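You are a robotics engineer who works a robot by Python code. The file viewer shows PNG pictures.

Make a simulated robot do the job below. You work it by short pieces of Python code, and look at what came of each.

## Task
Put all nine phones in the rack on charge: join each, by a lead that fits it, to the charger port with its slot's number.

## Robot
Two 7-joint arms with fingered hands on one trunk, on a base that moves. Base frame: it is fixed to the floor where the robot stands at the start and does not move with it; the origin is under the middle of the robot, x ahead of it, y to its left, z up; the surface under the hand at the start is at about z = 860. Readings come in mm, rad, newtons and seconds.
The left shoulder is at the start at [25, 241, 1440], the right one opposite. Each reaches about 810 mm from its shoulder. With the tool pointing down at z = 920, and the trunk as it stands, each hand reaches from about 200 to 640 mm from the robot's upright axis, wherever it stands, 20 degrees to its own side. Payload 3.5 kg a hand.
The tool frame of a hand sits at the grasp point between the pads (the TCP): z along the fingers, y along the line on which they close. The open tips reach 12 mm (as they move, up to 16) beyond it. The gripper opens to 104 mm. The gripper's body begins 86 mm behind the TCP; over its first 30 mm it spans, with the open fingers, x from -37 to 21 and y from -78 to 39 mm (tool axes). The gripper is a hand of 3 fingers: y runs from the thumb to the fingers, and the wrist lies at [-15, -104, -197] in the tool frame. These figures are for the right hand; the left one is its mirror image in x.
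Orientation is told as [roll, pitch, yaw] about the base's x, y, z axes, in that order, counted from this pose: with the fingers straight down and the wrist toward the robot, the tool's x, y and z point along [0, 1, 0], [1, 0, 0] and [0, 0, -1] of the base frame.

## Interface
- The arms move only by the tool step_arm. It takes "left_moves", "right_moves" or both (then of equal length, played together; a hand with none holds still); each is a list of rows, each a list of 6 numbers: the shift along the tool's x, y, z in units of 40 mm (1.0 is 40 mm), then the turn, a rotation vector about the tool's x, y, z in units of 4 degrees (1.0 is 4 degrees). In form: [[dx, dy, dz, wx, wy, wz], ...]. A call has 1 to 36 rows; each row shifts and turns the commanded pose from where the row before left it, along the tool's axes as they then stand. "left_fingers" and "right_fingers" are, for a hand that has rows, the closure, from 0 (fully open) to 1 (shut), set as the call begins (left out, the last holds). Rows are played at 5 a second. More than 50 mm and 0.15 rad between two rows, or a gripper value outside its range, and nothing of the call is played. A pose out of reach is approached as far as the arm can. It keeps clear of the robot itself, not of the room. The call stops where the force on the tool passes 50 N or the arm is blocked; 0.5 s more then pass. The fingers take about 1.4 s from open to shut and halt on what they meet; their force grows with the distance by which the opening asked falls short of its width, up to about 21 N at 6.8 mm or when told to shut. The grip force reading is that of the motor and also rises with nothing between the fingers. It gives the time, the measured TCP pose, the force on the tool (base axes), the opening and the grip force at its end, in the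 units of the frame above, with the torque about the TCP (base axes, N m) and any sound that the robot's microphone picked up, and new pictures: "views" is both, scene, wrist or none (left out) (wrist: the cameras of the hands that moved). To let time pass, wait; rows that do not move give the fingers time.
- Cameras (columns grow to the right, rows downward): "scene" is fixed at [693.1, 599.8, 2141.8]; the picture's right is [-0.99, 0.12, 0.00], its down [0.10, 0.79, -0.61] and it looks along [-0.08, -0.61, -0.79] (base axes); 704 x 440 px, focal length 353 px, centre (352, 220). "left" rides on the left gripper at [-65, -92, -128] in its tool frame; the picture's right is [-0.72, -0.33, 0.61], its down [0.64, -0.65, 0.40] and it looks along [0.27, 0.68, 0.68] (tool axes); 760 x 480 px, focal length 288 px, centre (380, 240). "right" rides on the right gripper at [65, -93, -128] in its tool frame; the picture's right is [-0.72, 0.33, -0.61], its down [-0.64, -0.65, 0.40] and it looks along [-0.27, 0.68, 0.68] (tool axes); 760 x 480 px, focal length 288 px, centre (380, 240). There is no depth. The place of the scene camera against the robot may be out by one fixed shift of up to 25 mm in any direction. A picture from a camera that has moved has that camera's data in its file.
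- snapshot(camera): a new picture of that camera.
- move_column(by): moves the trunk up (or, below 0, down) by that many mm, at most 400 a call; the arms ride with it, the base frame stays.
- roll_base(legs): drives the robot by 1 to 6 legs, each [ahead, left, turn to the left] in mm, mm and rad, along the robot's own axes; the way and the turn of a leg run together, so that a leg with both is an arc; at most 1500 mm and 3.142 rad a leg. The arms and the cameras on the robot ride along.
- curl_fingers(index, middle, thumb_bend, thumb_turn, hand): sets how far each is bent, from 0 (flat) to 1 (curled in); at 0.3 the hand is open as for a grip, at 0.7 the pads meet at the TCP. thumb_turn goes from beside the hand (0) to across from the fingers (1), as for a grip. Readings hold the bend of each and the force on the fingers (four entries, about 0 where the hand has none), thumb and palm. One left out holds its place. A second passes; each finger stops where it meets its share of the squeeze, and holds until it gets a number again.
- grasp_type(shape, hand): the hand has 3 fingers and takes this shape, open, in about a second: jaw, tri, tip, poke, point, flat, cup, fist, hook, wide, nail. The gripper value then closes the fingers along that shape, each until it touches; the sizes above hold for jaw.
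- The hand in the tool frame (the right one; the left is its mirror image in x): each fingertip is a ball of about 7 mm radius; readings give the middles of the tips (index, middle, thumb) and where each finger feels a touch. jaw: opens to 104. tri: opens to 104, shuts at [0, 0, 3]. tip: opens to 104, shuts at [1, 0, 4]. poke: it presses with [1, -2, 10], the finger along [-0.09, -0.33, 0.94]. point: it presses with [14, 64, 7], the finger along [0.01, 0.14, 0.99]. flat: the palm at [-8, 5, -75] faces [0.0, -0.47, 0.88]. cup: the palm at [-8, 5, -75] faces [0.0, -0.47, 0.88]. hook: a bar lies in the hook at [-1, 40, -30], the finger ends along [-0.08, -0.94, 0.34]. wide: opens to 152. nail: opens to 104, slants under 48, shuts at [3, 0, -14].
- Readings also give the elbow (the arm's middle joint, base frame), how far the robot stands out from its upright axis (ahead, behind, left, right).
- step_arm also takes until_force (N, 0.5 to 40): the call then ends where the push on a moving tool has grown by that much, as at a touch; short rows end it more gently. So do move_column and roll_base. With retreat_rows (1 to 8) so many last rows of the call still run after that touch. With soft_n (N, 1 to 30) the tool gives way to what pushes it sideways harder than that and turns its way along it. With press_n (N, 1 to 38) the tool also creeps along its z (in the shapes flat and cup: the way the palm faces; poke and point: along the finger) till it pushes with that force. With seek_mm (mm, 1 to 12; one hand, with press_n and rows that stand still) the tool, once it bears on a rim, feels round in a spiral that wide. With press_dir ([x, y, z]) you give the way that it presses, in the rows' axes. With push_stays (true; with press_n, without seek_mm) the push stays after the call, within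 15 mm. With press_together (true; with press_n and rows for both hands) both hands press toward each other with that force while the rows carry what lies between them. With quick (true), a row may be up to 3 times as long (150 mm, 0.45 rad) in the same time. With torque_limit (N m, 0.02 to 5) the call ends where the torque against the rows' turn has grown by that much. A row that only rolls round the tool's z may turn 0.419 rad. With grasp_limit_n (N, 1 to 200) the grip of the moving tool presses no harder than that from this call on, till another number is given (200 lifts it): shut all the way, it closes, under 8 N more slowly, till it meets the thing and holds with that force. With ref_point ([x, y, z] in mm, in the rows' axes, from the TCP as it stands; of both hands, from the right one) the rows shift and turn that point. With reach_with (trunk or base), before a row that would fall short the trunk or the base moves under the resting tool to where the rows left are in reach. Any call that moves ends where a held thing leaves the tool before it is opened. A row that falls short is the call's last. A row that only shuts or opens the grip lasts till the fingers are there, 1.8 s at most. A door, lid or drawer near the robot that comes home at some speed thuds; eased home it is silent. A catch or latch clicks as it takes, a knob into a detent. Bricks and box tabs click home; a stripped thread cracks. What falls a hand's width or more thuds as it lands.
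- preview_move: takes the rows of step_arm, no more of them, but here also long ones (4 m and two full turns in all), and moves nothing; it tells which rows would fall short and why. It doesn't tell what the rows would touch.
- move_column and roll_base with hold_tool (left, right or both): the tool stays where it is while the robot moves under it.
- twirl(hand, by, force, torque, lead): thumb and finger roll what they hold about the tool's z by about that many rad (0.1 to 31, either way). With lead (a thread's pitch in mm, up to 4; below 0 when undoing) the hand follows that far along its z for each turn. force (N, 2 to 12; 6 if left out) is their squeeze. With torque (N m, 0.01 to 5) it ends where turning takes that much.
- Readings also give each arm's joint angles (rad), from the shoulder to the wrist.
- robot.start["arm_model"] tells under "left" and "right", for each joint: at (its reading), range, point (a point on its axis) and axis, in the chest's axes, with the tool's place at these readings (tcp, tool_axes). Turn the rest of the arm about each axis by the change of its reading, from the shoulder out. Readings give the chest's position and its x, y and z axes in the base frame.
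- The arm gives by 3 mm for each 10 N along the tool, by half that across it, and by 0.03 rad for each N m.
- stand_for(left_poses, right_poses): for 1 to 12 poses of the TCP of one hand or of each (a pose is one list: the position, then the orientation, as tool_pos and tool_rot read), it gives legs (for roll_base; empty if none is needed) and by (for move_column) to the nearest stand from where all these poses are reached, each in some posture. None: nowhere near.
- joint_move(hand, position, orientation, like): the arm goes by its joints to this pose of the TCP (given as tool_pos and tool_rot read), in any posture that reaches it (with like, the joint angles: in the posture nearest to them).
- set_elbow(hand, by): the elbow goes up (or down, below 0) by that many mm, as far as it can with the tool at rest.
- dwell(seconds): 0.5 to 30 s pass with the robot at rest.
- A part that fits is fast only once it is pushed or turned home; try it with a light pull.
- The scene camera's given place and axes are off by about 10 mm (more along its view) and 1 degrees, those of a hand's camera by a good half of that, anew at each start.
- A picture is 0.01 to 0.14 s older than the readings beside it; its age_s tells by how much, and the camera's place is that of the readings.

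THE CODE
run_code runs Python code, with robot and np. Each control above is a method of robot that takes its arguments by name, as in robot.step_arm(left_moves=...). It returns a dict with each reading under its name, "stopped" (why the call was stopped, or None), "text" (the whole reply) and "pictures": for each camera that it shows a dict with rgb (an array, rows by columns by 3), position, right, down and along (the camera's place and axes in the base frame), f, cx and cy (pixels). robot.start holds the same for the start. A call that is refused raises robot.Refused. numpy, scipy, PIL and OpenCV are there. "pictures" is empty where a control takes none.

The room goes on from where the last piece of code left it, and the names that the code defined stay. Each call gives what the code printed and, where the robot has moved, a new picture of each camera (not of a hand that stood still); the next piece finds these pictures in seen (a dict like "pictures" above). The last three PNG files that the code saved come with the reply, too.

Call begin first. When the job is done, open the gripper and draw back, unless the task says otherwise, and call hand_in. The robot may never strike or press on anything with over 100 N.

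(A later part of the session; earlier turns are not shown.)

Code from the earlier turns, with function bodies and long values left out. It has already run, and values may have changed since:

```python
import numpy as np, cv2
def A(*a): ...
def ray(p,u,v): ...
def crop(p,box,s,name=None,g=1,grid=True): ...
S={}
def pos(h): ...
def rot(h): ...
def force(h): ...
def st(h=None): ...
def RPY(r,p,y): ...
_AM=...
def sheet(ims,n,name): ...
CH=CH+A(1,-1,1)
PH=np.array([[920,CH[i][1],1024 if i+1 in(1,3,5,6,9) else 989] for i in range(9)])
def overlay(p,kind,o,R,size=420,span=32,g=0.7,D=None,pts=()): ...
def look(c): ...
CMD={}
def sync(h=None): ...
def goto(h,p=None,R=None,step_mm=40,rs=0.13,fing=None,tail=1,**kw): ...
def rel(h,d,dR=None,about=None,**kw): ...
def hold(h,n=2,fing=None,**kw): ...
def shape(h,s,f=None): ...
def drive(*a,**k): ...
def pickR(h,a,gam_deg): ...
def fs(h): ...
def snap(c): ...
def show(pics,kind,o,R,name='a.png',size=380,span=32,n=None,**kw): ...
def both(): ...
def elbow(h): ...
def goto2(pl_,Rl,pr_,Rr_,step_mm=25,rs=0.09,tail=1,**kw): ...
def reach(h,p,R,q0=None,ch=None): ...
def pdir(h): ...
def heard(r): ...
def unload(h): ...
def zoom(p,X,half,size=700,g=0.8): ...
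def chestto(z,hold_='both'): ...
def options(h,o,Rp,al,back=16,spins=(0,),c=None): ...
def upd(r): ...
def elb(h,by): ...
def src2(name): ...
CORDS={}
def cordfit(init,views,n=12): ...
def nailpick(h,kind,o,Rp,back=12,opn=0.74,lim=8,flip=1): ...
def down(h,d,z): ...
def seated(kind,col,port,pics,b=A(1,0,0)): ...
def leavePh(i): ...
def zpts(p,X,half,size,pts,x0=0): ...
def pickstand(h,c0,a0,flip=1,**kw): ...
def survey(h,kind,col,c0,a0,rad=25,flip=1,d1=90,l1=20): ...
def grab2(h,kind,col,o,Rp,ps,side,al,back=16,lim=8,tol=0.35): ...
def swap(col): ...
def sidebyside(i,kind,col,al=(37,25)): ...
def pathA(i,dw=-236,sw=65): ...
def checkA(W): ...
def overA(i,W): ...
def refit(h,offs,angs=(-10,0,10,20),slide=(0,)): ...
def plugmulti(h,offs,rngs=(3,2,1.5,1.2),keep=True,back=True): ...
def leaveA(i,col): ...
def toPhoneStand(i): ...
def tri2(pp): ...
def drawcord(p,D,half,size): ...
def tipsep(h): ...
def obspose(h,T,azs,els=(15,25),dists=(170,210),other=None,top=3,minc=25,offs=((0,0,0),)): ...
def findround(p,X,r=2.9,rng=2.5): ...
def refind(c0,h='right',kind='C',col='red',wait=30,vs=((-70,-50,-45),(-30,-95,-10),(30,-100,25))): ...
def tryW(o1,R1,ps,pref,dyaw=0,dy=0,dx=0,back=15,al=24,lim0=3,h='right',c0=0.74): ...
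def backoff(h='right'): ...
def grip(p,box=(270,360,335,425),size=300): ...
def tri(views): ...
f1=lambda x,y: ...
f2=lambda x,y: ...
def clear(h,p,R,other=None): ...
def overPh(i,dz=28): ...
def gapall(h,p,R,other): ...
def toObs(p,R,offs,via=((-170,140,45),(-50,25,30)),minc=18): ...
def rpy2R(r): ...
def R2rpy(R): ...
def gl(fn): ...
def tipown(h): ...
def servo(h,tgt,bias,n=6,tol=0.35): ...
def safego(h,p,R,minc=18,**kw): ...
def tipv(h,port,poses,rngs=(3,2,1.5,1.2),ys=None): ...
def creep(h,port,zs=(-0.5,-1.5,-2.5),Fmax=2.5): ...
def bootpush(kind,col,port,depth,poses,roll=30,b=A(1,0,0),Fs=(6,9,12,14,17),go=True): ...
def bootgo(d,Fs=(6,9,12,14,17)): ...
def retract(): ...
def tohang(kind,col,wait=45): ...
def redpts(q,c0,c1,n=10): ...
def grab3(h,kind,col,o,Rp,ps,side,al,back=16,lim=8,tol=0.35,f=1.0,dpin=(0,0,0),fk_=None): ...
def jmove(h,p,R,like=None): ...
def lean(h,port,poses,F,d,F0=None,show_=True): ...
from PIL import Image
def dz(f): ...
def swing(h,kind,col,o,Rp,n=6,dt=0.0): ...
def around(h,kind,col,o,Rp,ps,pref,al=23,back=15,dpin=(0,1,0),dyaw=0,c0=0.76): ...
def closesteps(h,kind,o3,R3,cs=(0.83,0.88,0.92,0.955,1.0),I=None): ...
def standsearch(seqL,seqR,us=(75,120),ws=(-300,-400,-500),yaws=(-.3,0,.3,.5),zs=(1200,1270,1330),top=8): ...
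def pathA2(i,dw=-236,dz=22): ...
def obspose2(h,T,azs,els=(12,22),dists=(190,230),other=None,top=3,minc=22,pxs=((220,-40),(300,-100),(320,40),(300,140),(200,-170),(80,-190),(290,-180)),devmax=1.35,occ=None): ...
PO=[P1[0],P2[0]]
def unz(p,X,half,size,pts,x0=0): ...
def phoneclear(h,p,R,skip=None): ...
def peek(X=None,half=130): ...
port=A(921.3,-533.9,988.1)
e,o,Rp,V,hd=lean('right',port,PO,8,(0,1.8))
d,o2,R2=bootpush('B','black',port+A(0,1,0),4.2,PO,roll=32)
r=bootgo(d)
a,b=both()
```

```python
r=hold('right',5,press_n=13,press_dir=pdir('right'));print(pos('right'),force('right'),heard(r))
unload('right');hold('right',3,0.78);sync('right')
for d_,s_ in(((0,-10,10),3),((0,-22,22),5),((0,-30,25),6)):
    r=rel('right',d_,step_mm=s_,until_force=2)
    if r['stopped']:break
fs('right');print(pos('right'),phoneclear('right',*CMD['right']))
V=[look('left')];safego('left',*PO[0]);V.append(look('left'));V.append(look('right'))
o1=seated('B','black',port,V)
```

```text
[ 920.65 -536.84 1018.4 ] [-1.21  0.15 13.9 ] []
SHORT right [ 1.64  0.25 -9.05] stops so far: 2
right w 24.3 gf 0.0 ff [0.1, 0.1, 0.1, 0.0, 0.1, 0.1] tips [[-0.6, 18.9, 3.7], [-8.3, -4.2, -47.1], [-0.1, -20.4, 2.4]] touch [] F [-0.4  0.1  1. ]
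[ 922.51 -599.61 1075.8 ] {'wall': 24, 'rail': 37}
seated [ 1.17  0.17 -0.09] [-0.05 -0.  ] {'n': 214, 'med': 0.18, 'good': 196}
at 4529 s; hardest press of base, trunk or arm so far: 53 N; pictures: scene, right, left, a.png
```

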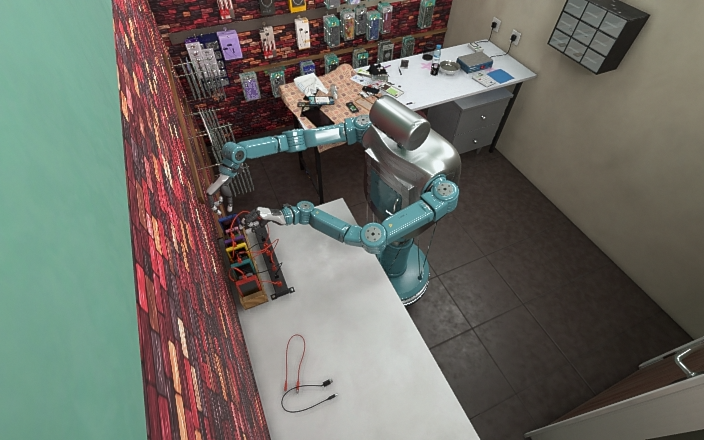

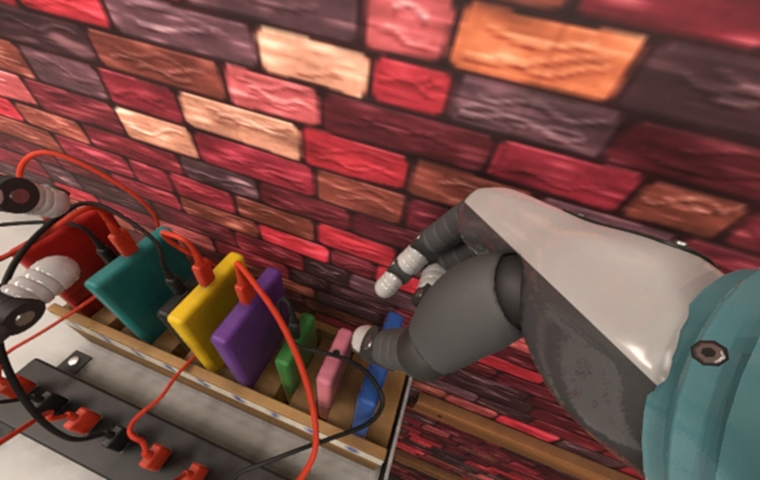

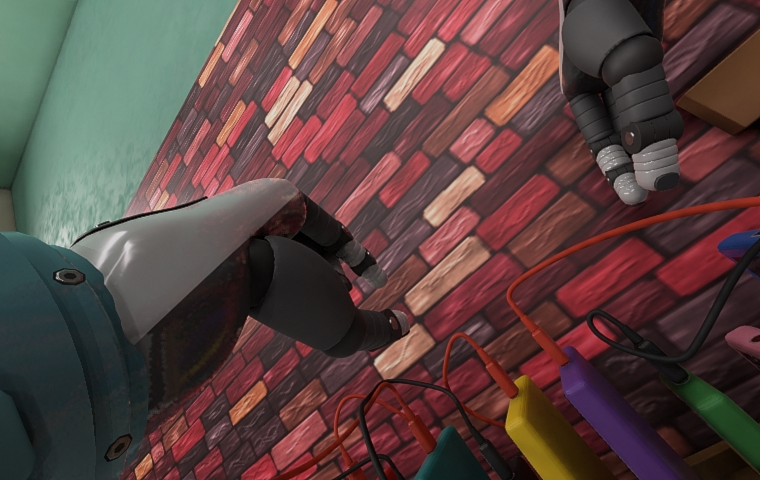

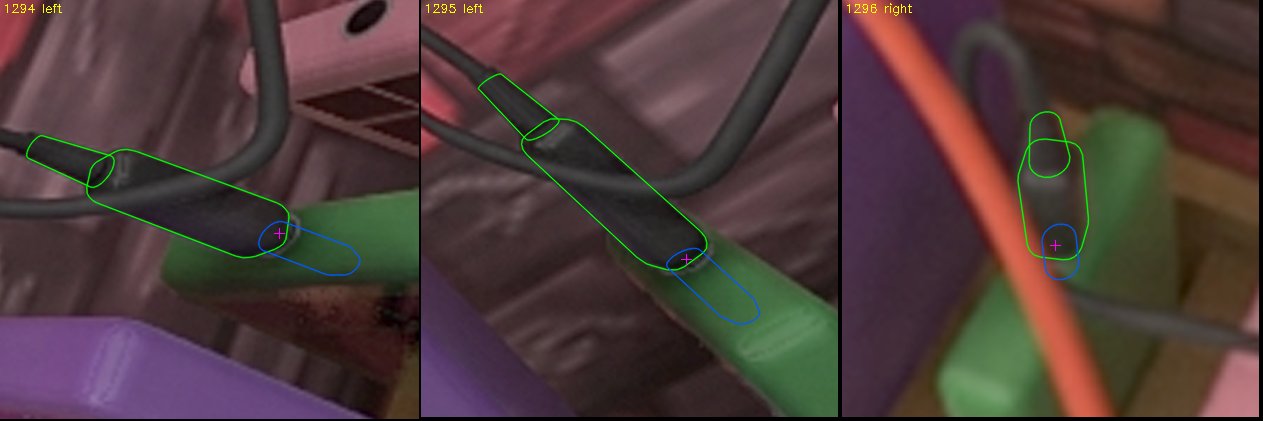

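```python
V7=list(V)
p,R=CMD['left'];safego('left',p+A(-80,50,35),R,tail=2);V7.append(look('left'))
safego('left',A(620,-360,1120),RPY(-15,-20,10),step_mm=20,tail=2)
p,R=CMD['right'];goto('right',p+A(-40,-45,20),R,step_mm=12,tail=0,until_force=2.5);goto('right',A(790,-680,1080),RPY(25,0,0),step_mm=15,tail=3);V7.append(look('right'))
goto('left',A(700,-470,1060),RPY(-15,-25,0),step_mm=20,tail=3);V7.append(look('left'))
Xc=A(880,-575,990)
sheet([zoom(v,Xc,115,600) for v in (V7[2],V7[4],V7[5])],3,'a.png')
```

```text
at 4541 s; hardest press of base, trunk or arm so far: 53 N; pictures: scene, right, left, a.png
```

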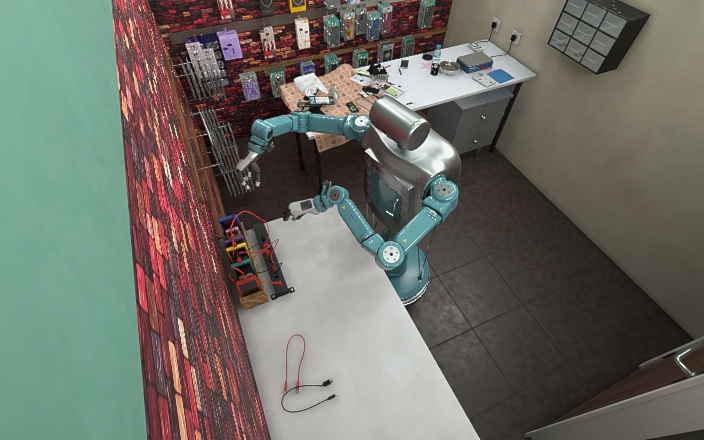

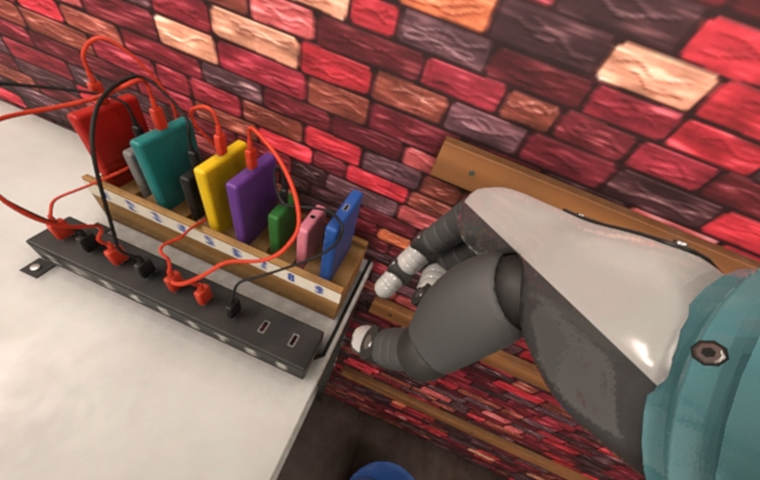

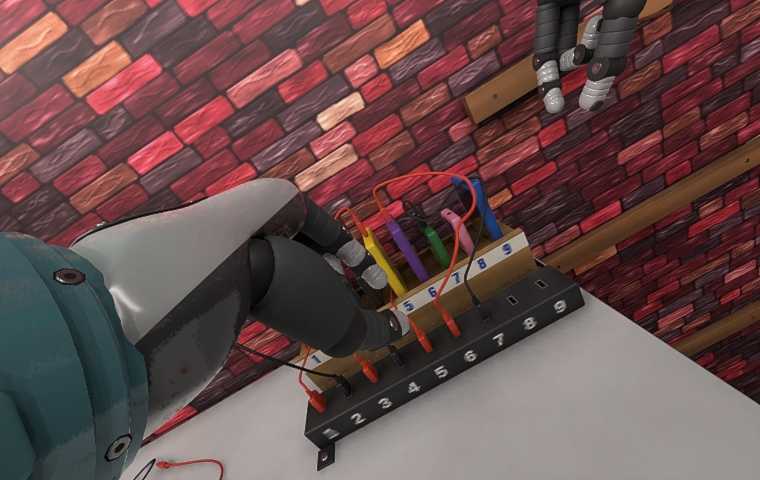

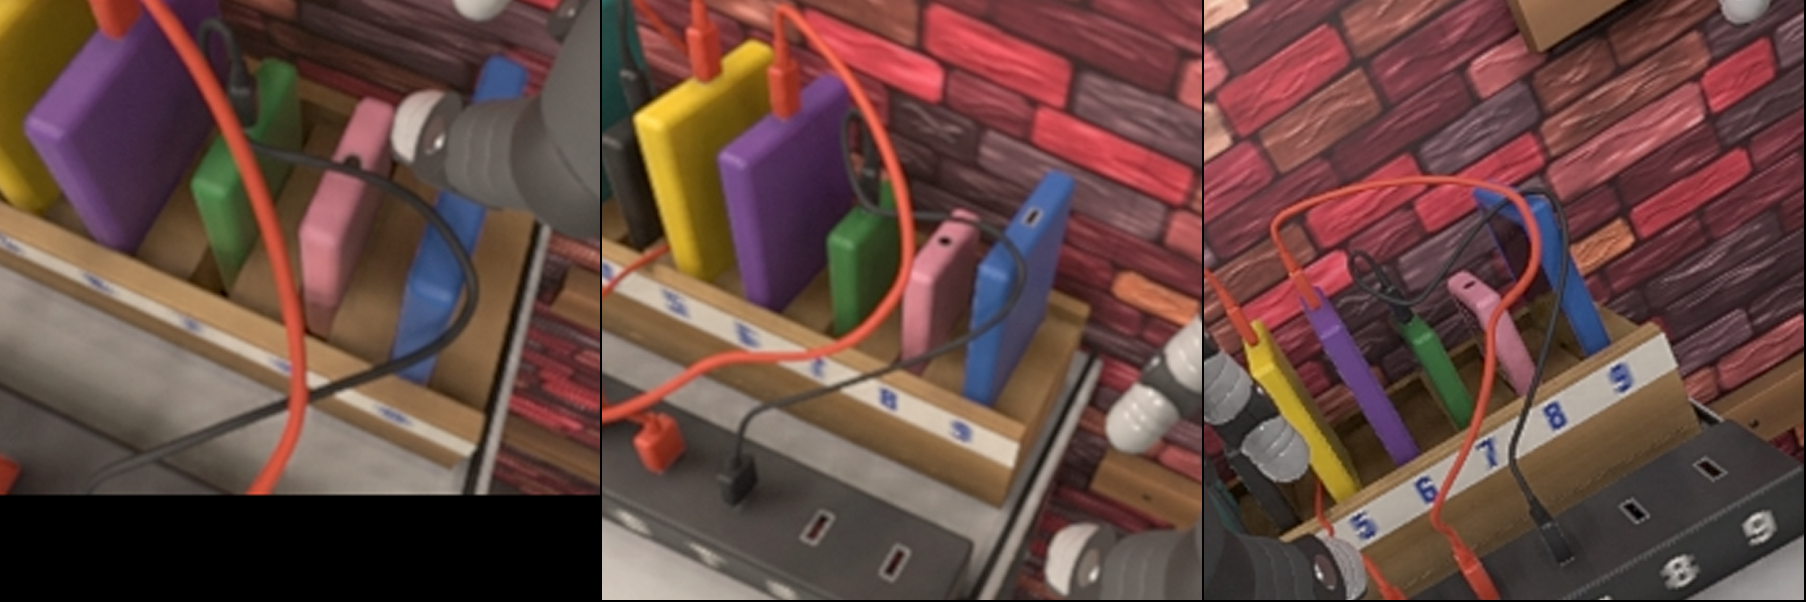

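```python
l0=unz(V7[2],Xc,115,600,[(232,50),(215,22),(203,40),(210,80),(260,150),(320,165),(380,183),(430,215),(462,260),(470,300),(450,338),(400,367),(330,393),(260,413),(180,443),(110,472)])
l1=unz(V7[4],Xc,115,600,[(868,135),(856,112),(845,130),(850,175),(865,205),(890,213),(940,216),(985,225),(1012,250),(1020,280),(1005,312),(965,340),(900,365),(840,385),(780,402),(748,418),(740,445)],x0=602)
l2=unz(V7[5],Xc,115,600,[(1378,268),(1360,254),(1352,268),(1375,293),(1410,302),(1440,280),(1470,240),(1505,205),(1535,190),(1558,205),(1564,240),(1560,290),(1545,350),(1528,405),(1515,455),(1525,490)],x0=1204)
init=[CH[6]+A(0,0,33),A(825,-538,945),A(848,-570,975),A(868,-600,1005),A(890,-612,1027),A(905,-590,1020),A(912,-550,1000),A(915,-527,1008),A(922,-518,1030),A(922,-528,1035),PH[6]+A(0,0,32)]
CORDS[7]=cordfit(np.array(init),[(V7[2],l0),(V7[4],l1),(V7[5],l2)],n=20);print(CORDS[7].round())
s=snap('scene');im=crop(s,(260,320,360,425),9,grid=True);im.save('a.png') if hasattr(im,'save') else Image.fromarray(im).save('a.png')
```

```text
cord len 308.0 cost 17.3
[[ 817. -534.  930.]
 [ 828. -536.  941.]
 [ 836. -545.  951.]
 [ 845. -558.  957.]
 [ 853. -570.  964.]
 [ 860. -582.  972.]
 [ 866. -594.  981.]
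 [ 873. -605.  990.]
 [ 880. -614. 1001.]
 [ 887. -620. 1014.]
 [ 895. -613. 1025.]
 [ 903. -600. 1024.]
 [ 908. -585. 1018.]
 [ 909. -570. 1011.]
 [ 910. -555. 1004.]
 [ 911. -540. 1001.]
 [ 917. -528. 1009.]
 [ 924. -521. 1020.]
 [ 927. -524. 1032.]
 [ 921. -534. 1020.]]
at 4541 s; hardest press of base, trunk or arm so far: 53 N; pictures: a.png
```

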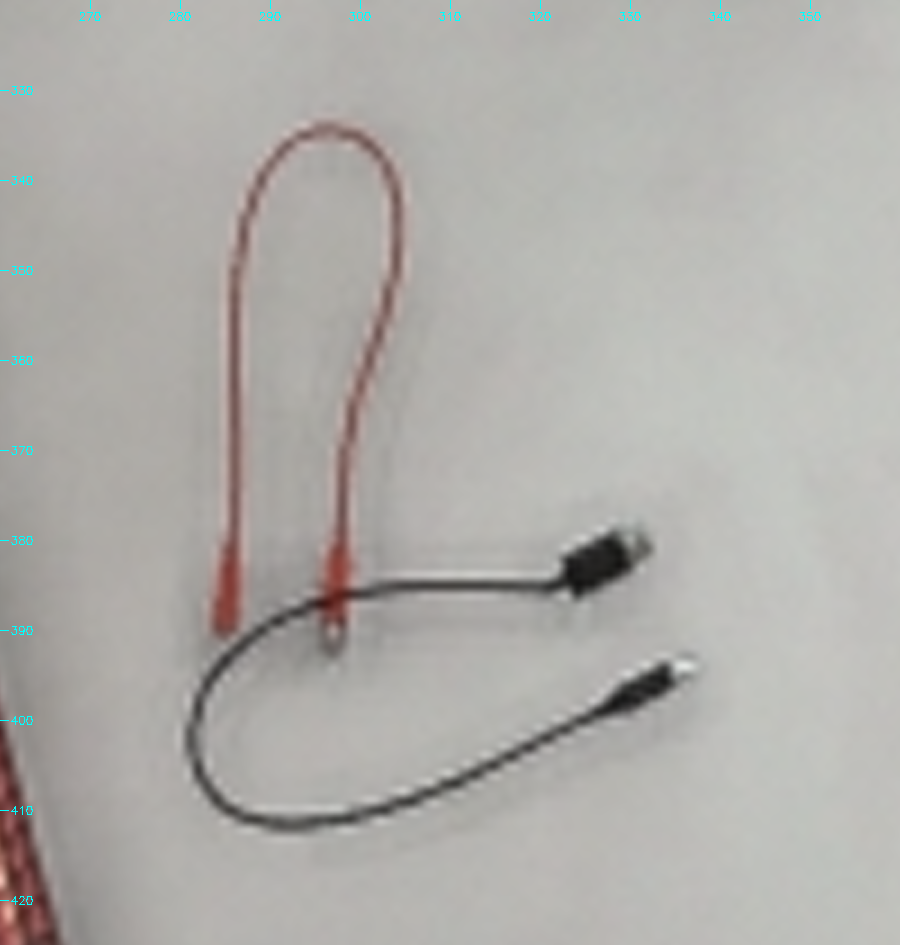

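```python
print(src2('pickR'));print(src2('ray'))
def ontable(p,u,v,z=864):
    o_,d_=ray(p,u,v);return o_+d_*(z-o_[2])/d_[2]
s=look('scene') if False else snap('scene')
print('A front',ontable(s,329.5,381).round(),'A rear',ontable(s,323,384).round(),'B',ontable(s,334,395).round())
print('red A',ontable(s,297,389).round(),ontable(s,297.5,381).round(),'red C',ontable(s,285,390).round(),ontable(s,285.5,381).round())
for fl in(1,-1):
    pickstand('left',(785,88),(-1,0),flip=fl,yaws=(-.6,-.3,0,.3))
```

```text
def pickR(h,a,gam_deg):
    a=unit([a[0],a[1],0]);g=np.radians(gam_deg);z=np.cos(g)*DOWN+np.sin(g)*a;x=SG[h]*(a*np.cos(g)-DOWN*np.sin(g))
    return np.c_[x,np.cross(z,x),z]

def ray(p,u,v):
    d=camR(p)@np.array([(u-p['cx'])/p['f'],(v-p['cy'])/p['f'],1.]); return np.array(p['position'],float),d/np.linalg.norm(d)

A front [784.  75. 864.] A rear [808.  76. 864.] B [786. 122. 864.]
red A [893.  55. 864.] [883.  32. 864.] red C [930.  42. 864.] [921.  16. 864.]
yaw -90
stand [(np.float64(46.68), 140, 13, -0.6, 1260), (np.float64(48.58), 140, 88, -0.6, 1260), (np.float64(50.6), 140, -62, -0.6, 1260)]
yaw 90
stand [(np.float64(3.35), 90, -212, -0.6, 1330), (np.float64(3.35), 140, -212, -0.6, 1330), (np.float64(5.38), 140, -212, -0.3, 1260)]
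at 4541 s; hardest press of base, trunk or arm so far: 53 N; pictures: none, as the robot has not moved
```

```python
goto2((570,-280,1130),RPY(-15,-10,20),(580,-740,1130),RPY(25,0,0),step_mm=25)
chestto(1330);drive(140,-212,-0.6);st()
shape('left','nail',0.74)
c0=A(795,80,866);R=pickR('left',A(1,0,0),0)
for p_,R_ in(((620,-130,1080),RPY(-10,0,30)),((690,40,1000),RPY(-15,0,80))):
    r=reach('left',A(*p_),R_);print(r['e'],r['mg'],r['el'],r['q'],round(clear('left',A(*p_),R_)))
    goto('left',p_,R_,step_mm=25,rs=0.1)
st()
o,Rp,ps=survey('left','A','black',(785,78),(-1,0),flip=-1);show(ps,'A',o,Rp,size=450,span=45);print(elbow('left'))
```

```text
left p [ 597.15 -365.83 1129.9 ] rpy [-15.  -10.1 -27. ] F [-0.  -0.1  0.1] w 18.8 gf 0.1 q [ 1.23  0.84 -1.27  2.29  0.57 -1.45  1.58]
right p [ 267.23 -686.68 1131.1 ] rpy [ 25.1   0.3 -47.1] F [-0.   0.6 -0.4] w 24.3 gf 0.1 q [ 1.06  1.73 -1.17  2.39  1.11 -0.72  1.25]
base [ 141.45 -213.37   -0.61] chest [ 154.32 -220.28 1331.4 ] t 4551.0 stopped None
9.2 0.03 [ 567.  123. 1322.] [ 1.61  1.25 -1.83  2.48  0.83 -1.8   2.43] 205
SHORT left [ -4.99 -77.95  14.4 ] stops so far: 2
goto off left [ -4.99 -77.95  14.4 ] [-0.03 -0.06 -0.32]
0.0 0.15 [ 514.  187. 1300.] [ 0.82  1.49 -1.27  2.13  0.77 -1.7   2.85] 125
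left p [ 689.49   43.55 1000.9 ] rpy [-14.7  -0.3  80.2] F [ 0.4 -0.3 -0.1] w 27.3 gf 0.1 q [ 0.72  1.5  -1.17  2.13  0.78 -1.7   2.84]
right p [ 266.86 -686.89 1131.1 ] rpy [ 25.1   0.3 -47.1] F [-0.2  0.2  0.8] w 24.3 gf 0.1 q [ 1.06  1.73 -1.17  2.39  1.11 -0.72  1.26]
base [ 141.45 -213.37   -0.61] chest [ 154.3  -219.65 1331.6 ] t 4559.1 stopped None
survey [769.51  87.84 867.56] a [-1.   -0.02 -0.01] b [-0.01  0.74 -0.67] {'n': 210, 'med': 0.07, 'good': 196, 'sh': [[0.1, 0.7], [-0.2, -0.5]], 'alt': [196, 94, 72, 71], 'coarse': 0.92} [0, 0]
[ 544.09  103.82 1191.9 ]
at 4563 s; hardest press of base, trunk or arm so far: 53 N; pictures: scene, right, left, a.png
```

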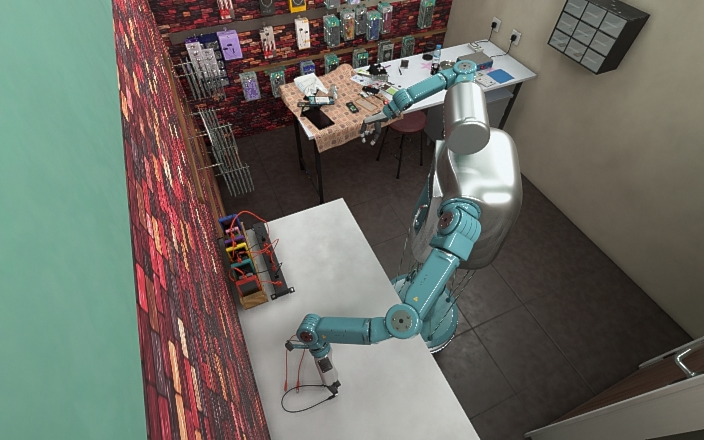

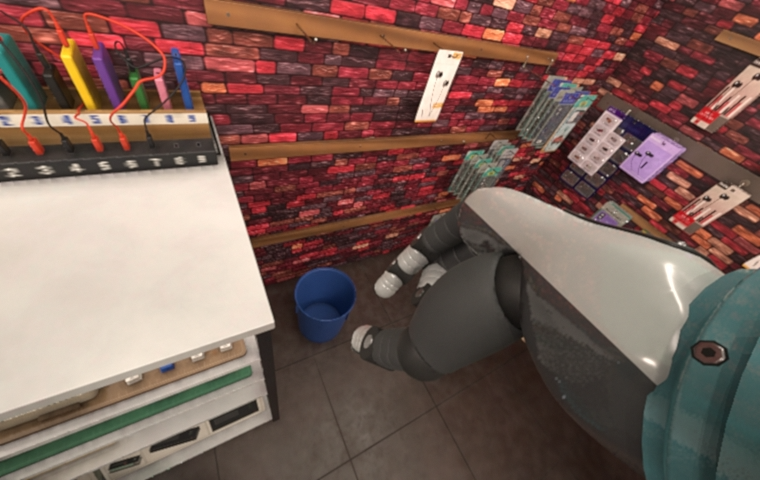

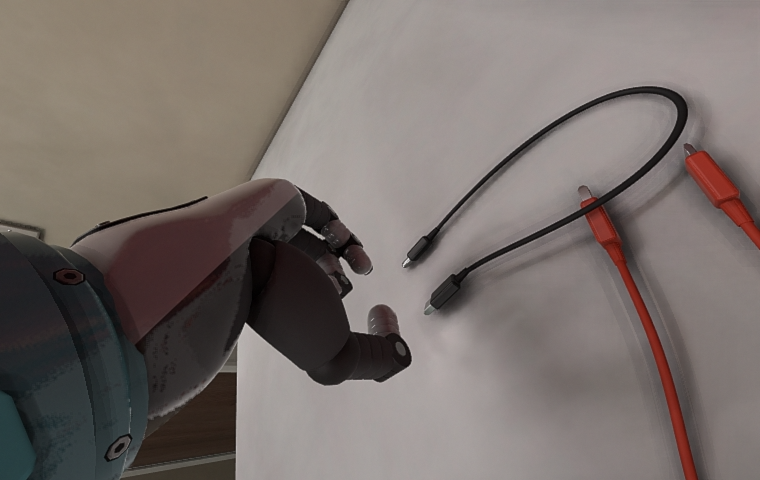

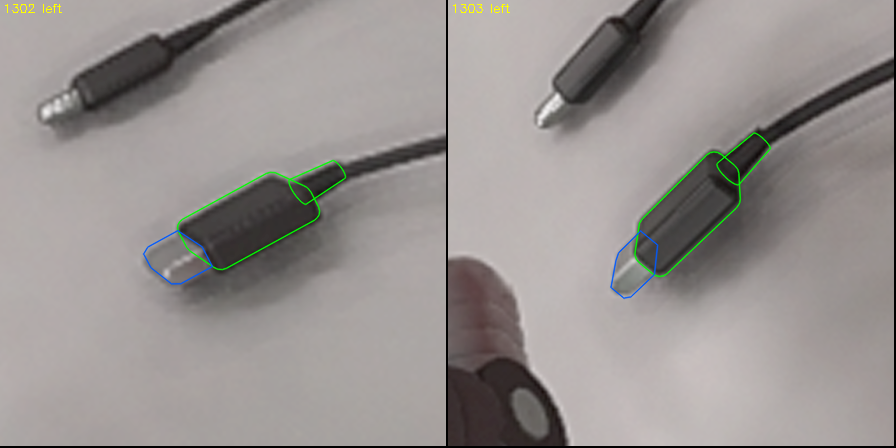

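```python
ok,P_=nailpick('left','A',o,Rp,back=11.5,opn=0.76,flip=-1);print(ok)
if ok:hold('left',2,1.0,grasp_limit_n=10);fs('left')
G=pos('left')+rot('left')@A(0,0,-12)
sheet([zoom(p,G,60,450) for p in P_],3,'a.png');print(tipsep('left'))
```

```text
nail corr [  0.74   1.86 -22.71]
tips z 871.3
tips z 871.6
tips z 871.8
left w 4.9 gf 4.4 ff [8.2, 0.0, 0.0, 0.1, 3.7, 0.0] tips [[-3.6, 8.2, -14.2], [8.1, -3.7, -57.1], [-3.7, -12.3, -15.8]] touch ['left_touch: [[-5.6, 6.7, -10.5], -, [-2.6, -5.8, -15.9]]'] F [-0.3  0.7  4. ]
left w 3.6 gf 7.9 ff [7.1, 0.0, 0.1, 0.1, 6.5, 0.0] tips [[-3.6, 6.6, -13.0], [8.3, -2.3, -57.8], [-2.1, -11.0, -15.6]] touch ['left_touch: [[-2.2, 1.3, -13.3], -, [-3.4, -5.3, -14.8]]'] F [-0.2  0.1 -0.6]
True
left w 3.7 gf 10.4 ff [8.8, 0.0, 0.1, 0.0, 8.5, 0.1] tips [[-3.6, 6.6, -13.0], [8.3, -2.3, -57.8], [-2.1, -11.0, -15.6]] touch ['left_touch: [[-3.0, 4.2, -13.6], -, [-2.1, -5.0, -14.6]]'] F [ 0.5 -0.  -0.2]
17.85413117460494
at 4579 s; hardest press of base, trunk or arm so far: 53 N; pictures: scene, left, a.png
```

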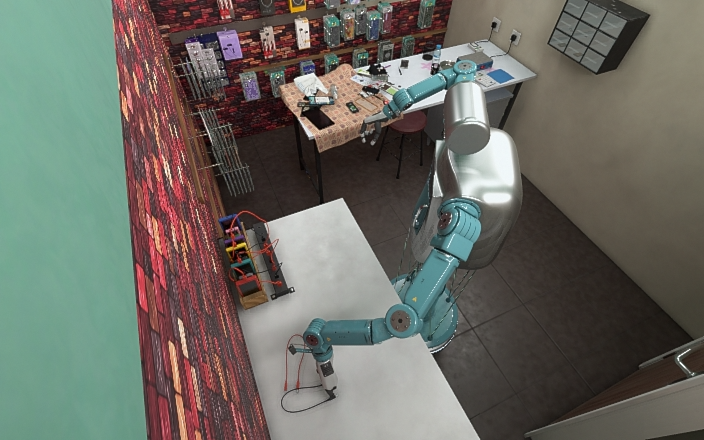

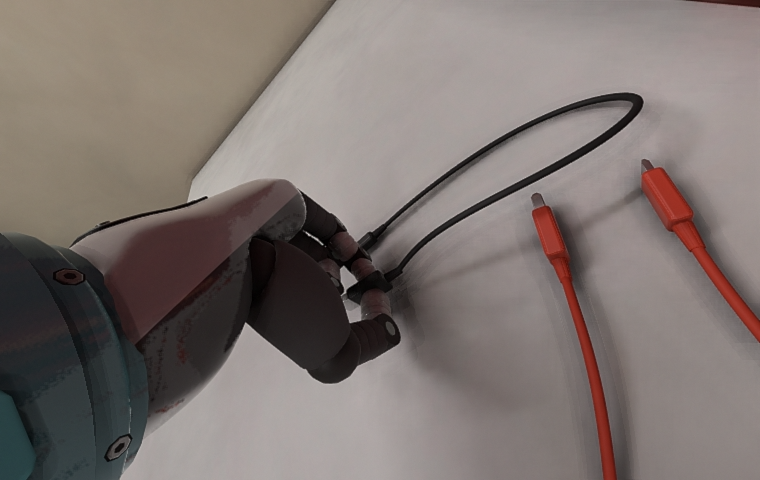

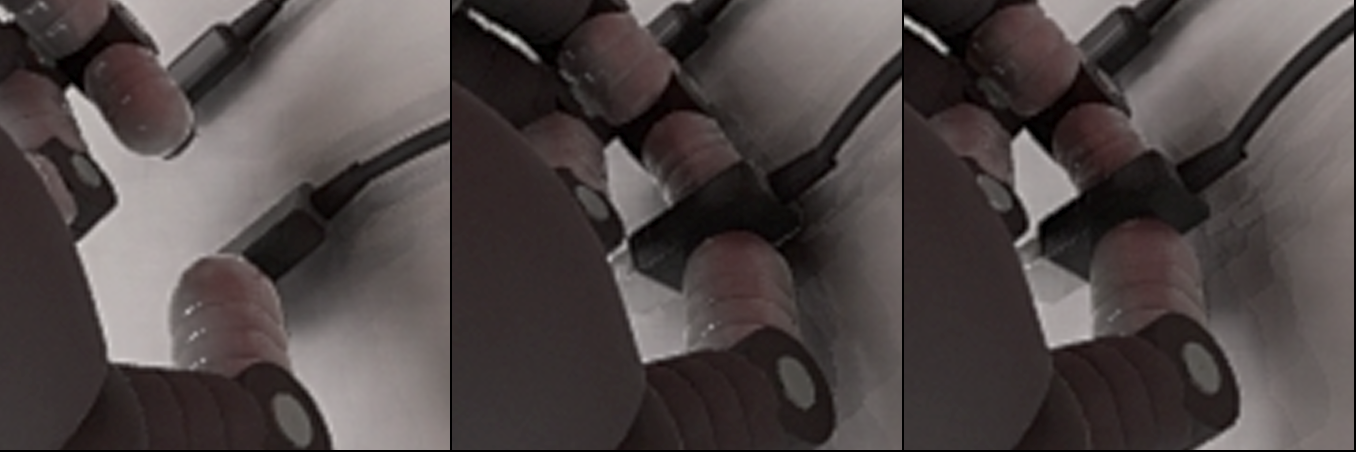

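```python
rel('left',(0,5,60),step_mm=8,tail=0);rel('left',(-10,10,70),step_mm=10,tail=1);fs('left')
goto('left',(690,70,1090),RPY(-15,0,60),step_mm=12,rs=0.06,tail=2);fs('left');st()
```

```text
left w 3.2 gf 10.0 ff [9.0, 0.0, 0.0, 0.0, 8.5, 0.1] tips [[-3.6, 6.6, -13.0], [8.3, -2.3, -57.8], [-2.1, -11.0, -15.6]] touch ['left_touch: [[-2.2, 3.2, -13.4], -, [-1.6, -5.5, -15.5]]'] F [0.2 0.1 0.6]
left w 3.1 gf 10.1 ff [8.8, 0.0, 0.0, 0.0, 8.3, 0.0] tips [[-3.6, 6.6, -13.0], [8.3, -2.3, -57.8], [-2.1, -11.0, -15.6]] touch ['left_touch: [[-2.4, 2.5, -13.1], -, [-1.7, -5.5, -15.5]]'] F [ 0.1 -0.4 -0.7]
left p [ 691.5    70.58 1088.7 ] rpy [-14.7   0.3  60.2] F [ 0.1 -0.4 -0.7] w 3.1 gf 10.1 q [ 0.39  2.   -0.83  2.32  0.89 -1.26  2.57]
right p [ 267.99 -685.86 1129.1 ] rpy [ 25.1   0.3 -47.1] F [0.7 0.5 0.4] w 24.3 gf 0.1 q [ 1.06  1.73 -1.17  2.4   1.12 -0.72  1.25]
base [ 141.45 -213.37   -0.61] chest [ 155.11 -220.1  1329.  ] t 4585.3 stopped None
at 4585 s; hardest press of base, trunk or arm so far: 53 N; pictures: scene, left
```

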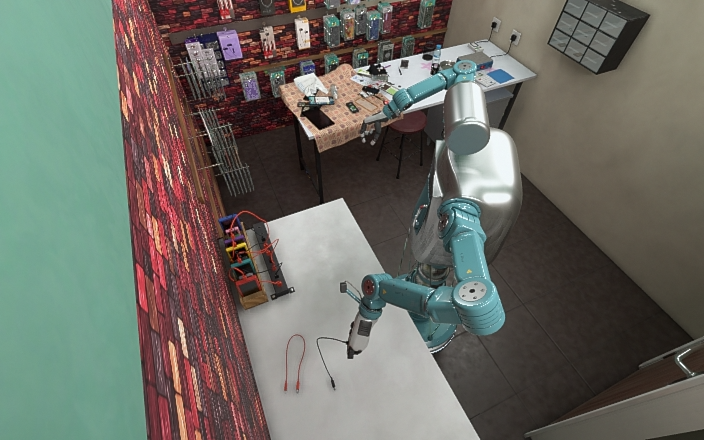

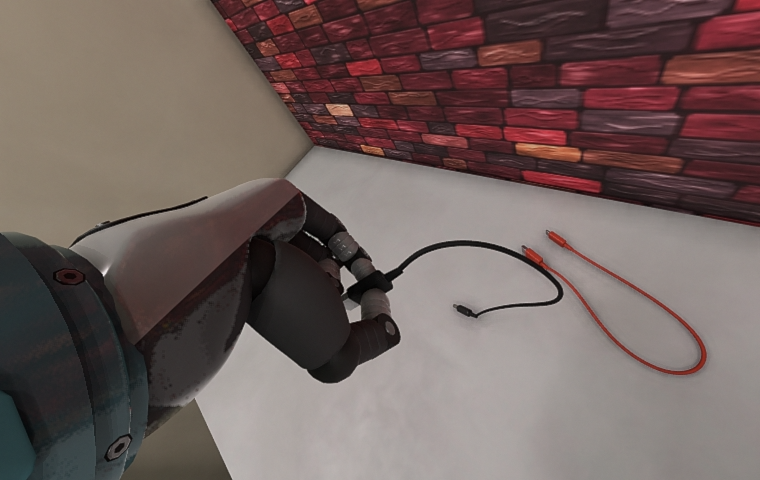

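```python
goto('left',(650,-30,1150),RPY(-25,0,10),step_mm=12,rs=0.06,tail=0)
goto('left',(640,-170,1200),RPY(-35,0,-30),step_mm=12,rs=0.06,tail=1);fs('left')
drive(70,-400,0);st()
for p_,R_ in(((590,-430,1320),RPY(-45,0,0)),((590,-430,1300),RPY(-30,0,0))):
    r=reach('left',A(*p_),R_);print(r['e'],r['mg'],r['el'],r['q'])
goto('right',(600,-690,1020),RPY(25,0,0),step_mm=25)
goto('left',(590,-420,1300),RPY(-35,0,0),step_mm=10,rs=0.05);fs('left')
hold('right',3,0.72,grasp_limit_n=3);sync('right')
upd(robot.dwell(seconds=30));fs('left');st()
```

```text
left w 3.0 gf 10.1 ff [9.9, 0.1, 0.1, 0.0, 8.8, 0.0] tips [[-4.3, 7.3, -13.7], [8.3, -2.3, -57.8], [-2.9, -11.1, -15.9]] touch ['left_touch: [[-5.2, 1.7, -13.5], -, [-3.8, -4.5, -15.0]]'] F [ 0.3  0.  -0.3]
left p [ 454.79  -79.33 1199.7 ] rpy [-35.2   0.3   4.7] F [ 0.9  0.5 -0.1] w 3.3 gf 10.2 q [ 0.04  2.39 -0.49  2.23  0.73  0.28  2.02]
right p [ 445.41 -714.17 1130.3 ] rpy [ 25.1   0.3 -12. ] F [-0.3 -0.  -0.7] w 24.3 gf 0.1 q [ 1.06  1.73 -1.17  2.4   1.12 -0.72  1.25]
base [  65.09 -398.24   -0.  ] chest [  85.67 -398.45 1330.8 ] t 4598.2 stopped None
19.1 0.03 [ 351.  -10. 1429.] [-1.12  2.54  1.43  1.83  1.32 -0.69  1.76]
44.9 0.03 [ 350.  -10. 1429.] [-1.12  2.54  1.45  1.86  1.3  -0.84  1.65]
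SHORT left [-2.7   9.03 -0.52] stops so far: 2
SHORT left [-6.34 16.97 -4.81] stops so far: 2
goto off left [-9.06 26.   -5.3 ] [-0.   -0.01  0.01]
left w 2.6 gf 9.8 ff [9.8, 0.0, 0.1, 0.1, 9.5, 0.1] tips [[-4.2, 7.0, -13.8], [8.3, -2.3, -57.8], [-2.8, -10.6, -15.1]] touch ['left_touch: [[-3.7, 3.4, -13.3], -, [-3.1, -5.7, -14.7]]'] F [-0.7  0.2 -0.9]
left w 3.1 gf 10.0 ff [9.8, 0.1, 0.0, 0.1, 8.7, 0.0] tips [[-4.2, 7.0, -13.8], [8.3, -2.3, -57.8], [-2.8, -11.3, -15.3]] touch ['left_touch: [[-4.8, 2.6, -12.9], -, [-2.8, -5.1, -15.1]]'] F [-0.2  0.2  0.5]
left p [ 580.89 -394.19 1294.7 ] rpy [-35.   -0.3   0.3] F [-0.2  0.2  0.5] w 3.1 gf 10.0 q [-1.15  2.56  1.49  1.81  1.35 -0.93  1.61]
right p [ 598.99 -690.64 1021.1 ] rpy [25.1  0.   0. ] F [-0.4  0.3  0.8] w 28.6 gf 0.0 q [ 1.04  1.11 -1.24  1.63  1.32 -0.63  0.65]
base [  65.09 -398.24   -0.  ] chest [  85.63 -398.23 1331.2 ] t 4639.8 stopped None
at 4640 s; hardest press of base, trunk or arm so far: 53 N; pictures: scene, right, left
```

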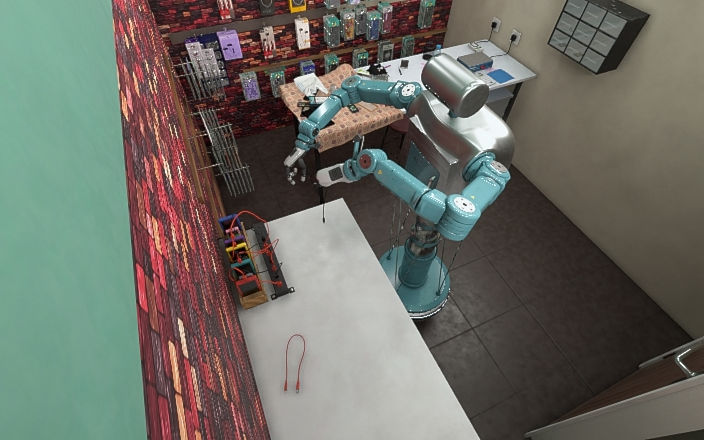

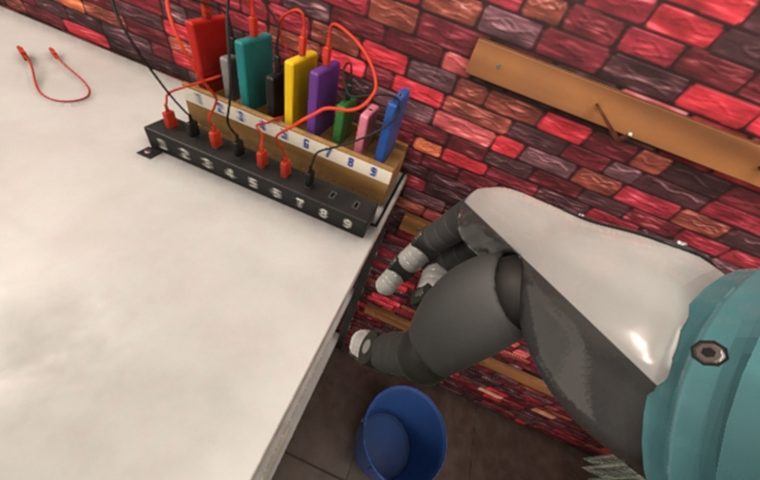

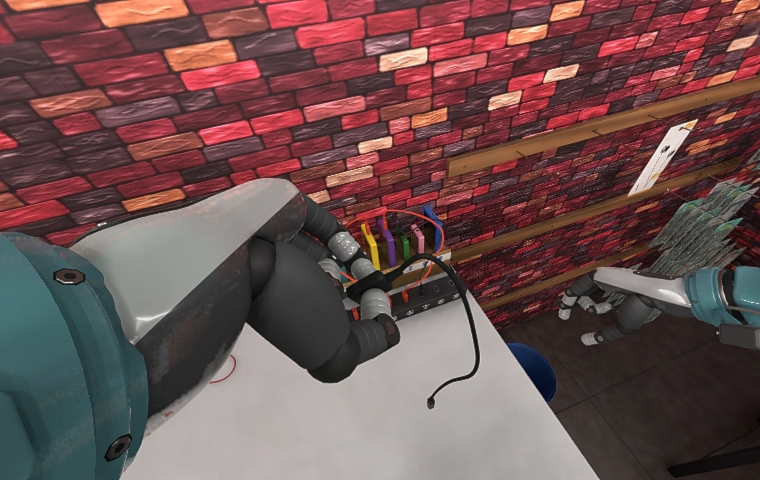

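```python
print(elbow('left'));elb('left',-200.);st();fs('left');print(_AM['left']['rng'])
```

```text
[ 356.11  -19.35 1422.5 ]
elbow left [ 356.  -19. 1422.] [-1.15  2.56  1.49  1.81  1.35 -0.93  1.61]
left p [ 580.89 -394.19 1294.7 ] rpy [-35.   -0.3   0.3] F [0.2 0.3 0.1] w 3.1 gf 10.0 q [-1.15  2.56  1.49  1.81  1.35 -0.93  1.61]
right p [ 598.99 -690.64 1021.1 ] rpy [25.1  0.   0. ] F [-0.6  1.2 -1. ] w 28.6 gf 0.2 q [ 1.04  1.11 -1.24  1.63  1.32 -0.63  0.65]
base [  65.09 -398.24   -0.  ] chest [  85.63 -398.23 1331.2 ] t 4640.3 stopped None
left w 3.1 gf 10.0 ff [9.8, 0.0, 0.0, 0.1, 8.7, 0.0] tips [[-4.2, 7.0, -13.8], [8.3, -2.3, -57.8], [-2.8, -11.3, -15.3]] touch ['left_touch: [[-3.9, 3.1, -13.0], -, [-3.2, -5.2, -15.6]]'] F [0.2 0.3 0.1]
[[-1.15  2.97]
 [-0.4   2.57]
 [-2.57  2.57]
 [ 0.03  2.51]
 [-2.86  2.86]
 [-2.01  2.01]
 [-3.    3.  ]]
at 4640 s; hardest press of base, trunk or arm so far: 53 N; pictures: scene
```

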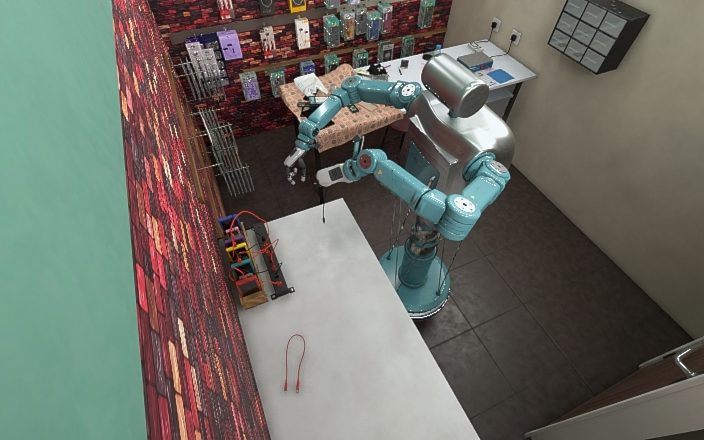

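```python
q=None
for p_,R_ in(((580,-360,1260),RPY(-40,0,0)),((590,-370,1130),RPY(-50,0,0)),((590,-390,1130),RPY(-60,0,0)),((560,-270,1130),RPY(-50,0,0))):
    r=reach('left',A(*p_),R_,q);q=r['q'];print(r['e'],r['mg'],r['el'],r['q'])
pl=look('left');sc=snap('scene');c=tri([(pl,(430,405)),(sc,(324,221))]);print(c)
o,Rp,ps=refind(c+A(-8,10,-8),kind='B',col='black',wait=40,vs=((30,-100,25),(-30,-95,-10),(-70,-60,-45)))
options('right',o,Rp,23,back=15.5)
```

```text
0.0 0.03 [ 335.   19. 1419.] [-1.12  2.43  1.31  1.91  1.3  -0.69  1.67]
17.4 0.03 [ 352.   -3. 1412.] [-1.12  2.54  0.79  1.91  0.05 -0.28  2.97]
42.4 0.03 [ 352.   -3. 1413.] [-1.12  2.54  0.83  1.92  0.13 -0.26  2.97]
0.0 0.05 [ 297.   69. 1391.] [-1.11  2.23  0.73  1.99 -0.04 -0.15  2.84]
[ 585.9  -442.39 1024.54]
hanging [ 577.82 -436.21 1019.39] a [-0.    0.01 -1.  ] yaw -4 {'n': 297, 'med': 0.1, 'good': 297, 'sh': [[-0.3, -0.2], [0.5, 0.3], [-0.2, -0.2]], 'alt': [297, 296], 'coarse': 0.91}
spin 0 k 2 s -1 across W rpy [24.  0. -4.] cord dir [ 0.4  -0.   -0.92] e 0.0 mg 0.68 el [ 338. -769. 1183.] wr [ 468. -523. 1210.]
spin 0 k 1 s 1 across T rpy [ 23.   1. -94.] cord dir [ 0.39 -0.01 -0.92] e 6.1 mg 0.03 el [ 395. -584. 1258.] wr [ 501. -329. 1213.]
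spin 0 k 1 s -1 across T rpy [23. -1. 86.] cord dir [ 0.39  0.01 -0.92] e 0.0 mg 0.43 el [ 395. -627. 1239.] wr [ 662. -549. 1209.]
at 4687 s; hardest press of base, trunk or arm so far: 53 N; pictures: scene, right, a.png
```

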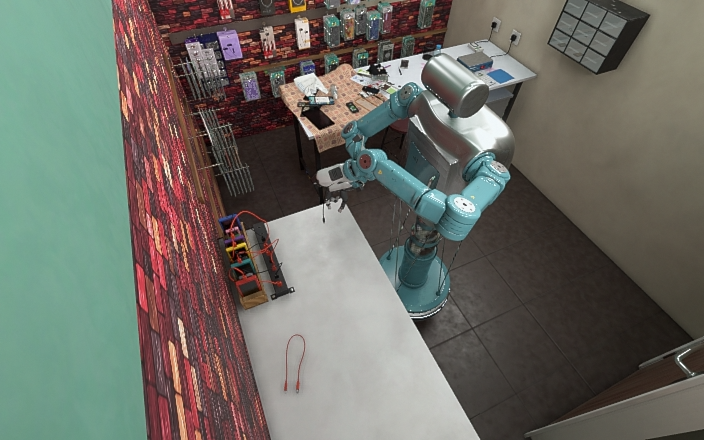

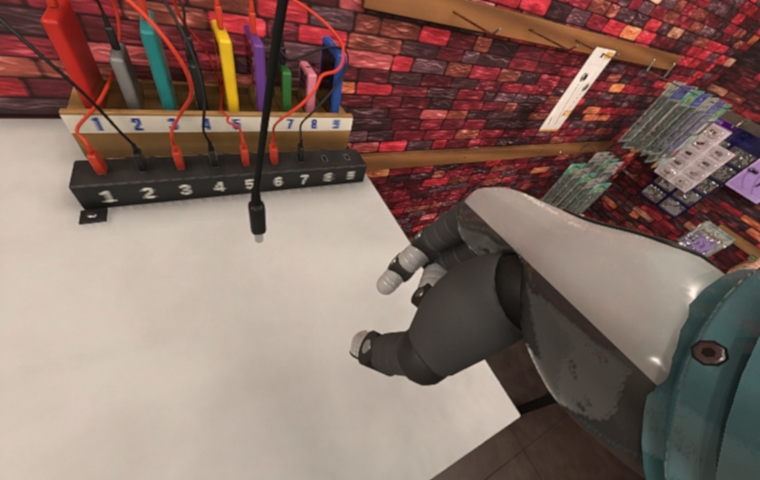

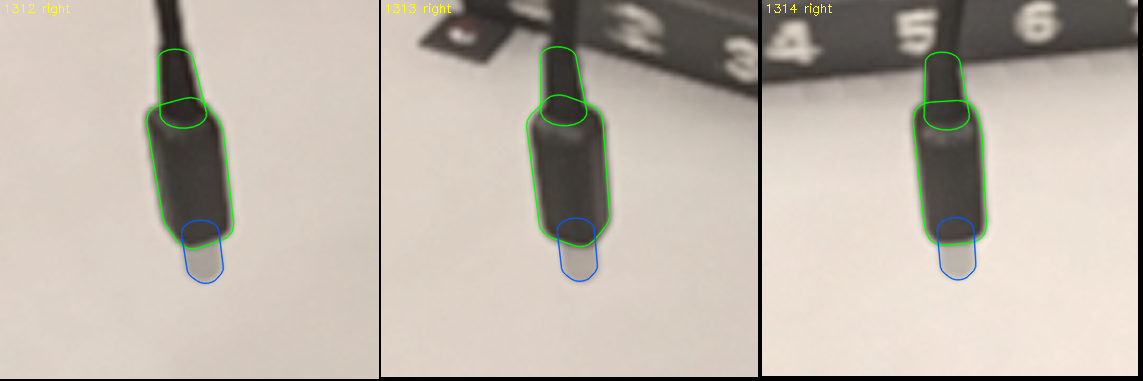

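```python
upd(robot.dwell(seconds=20))
o3,R3,b=around('right','B','black',o,Rp,ps,-5,back=15,dpin=(0.2,0.5,0),c0=0.78)
closesteps('right','B',o3,R3,cs=(1.0,),I=[overlay(b,'B',o3,R3,size=380,span=28)])
```

```text
grasp yaw -4
[ 578.02 -436.1  1019.16] [-0.    0.01 -1.  ] {'n': 433, 'med': 0.09, 'good': 433, 'sh': [[-0.5, -0.2], [0.5, 0.3], [0.1, -0.3], [-0.1, -0.1], [0.0, 0.0]]}
grasp yaw -1
off [ 0.26  0.28 -0.57] moved [ 0.  -0.1 -0.3] {'n': 45, 'med': 0.08, 'good': 45}
1.0 sep 17.8 [2.7 0.1 0.1 0.  2.5 0. ] [[0.3, 7.9, 3.6], [-0.2, -9.9, 3.2]]
at 4719 s; hardest press of base, trunk or arm so far: 53 N; pictures: scene, right, a.png
```

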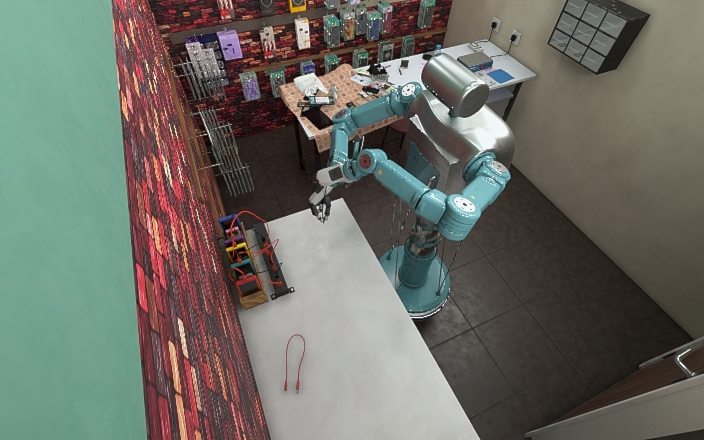

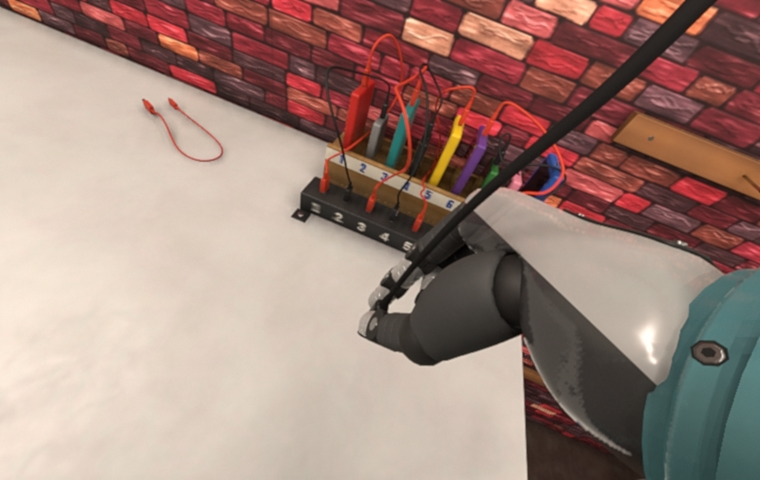

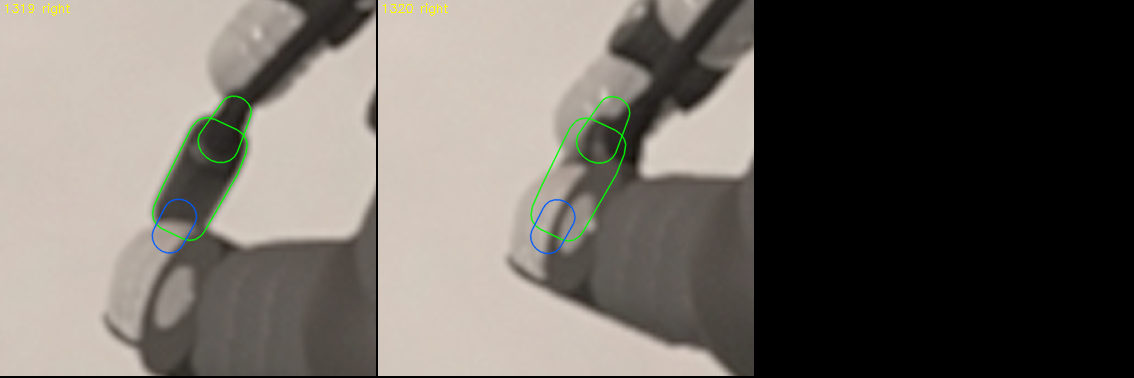

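```python
I=[]
for L in(4.5,6,7.5):
    hold('right',4,1.0,grasp_limit_n=L);p1=look('right');I.append(overlay(p1,'B',o3,R3,size=380,span=28));print(L,round(tipsep('right'),1),np.round(S['right_finger forces'],1))
    if tipsep('right')<15:break
upd(robot.dwell(seconds=10));p1=look('right');I.append(overlay(p1,'B',o3,R3,size=380,span=28));fs('right');print(tipsep('right'))
sheet(I,4,'a.png')
```

```text
4.5 17.8 [4.  0.1 0.  0.  4.2 0. ]
6 16.5 [5.5 0.  0.  0.1 5.5 0. ]
7.5 15.8 [6.7 0.  0.  0.1 6.8 0. ]
right w 1.0 gf 7.6 ff [6.8, 0.0, 0.1, 0.1, 6.8, 0.0] tips [[0.6, 6.9, 5.6], [-8.6, -2.6, -58.1], [-0.2, -8.6, 2.8]] touch ['right_touch: [[1.3, 4.9, 4.0], -, [1.3, -3.5, 2.9]]'] F [ 0.2  0.4 -0.4]
15.771176240217468
at 4732 s; hardest press of base, trunk or arm so far: 53 N; pictures: scene, right, a.png
```

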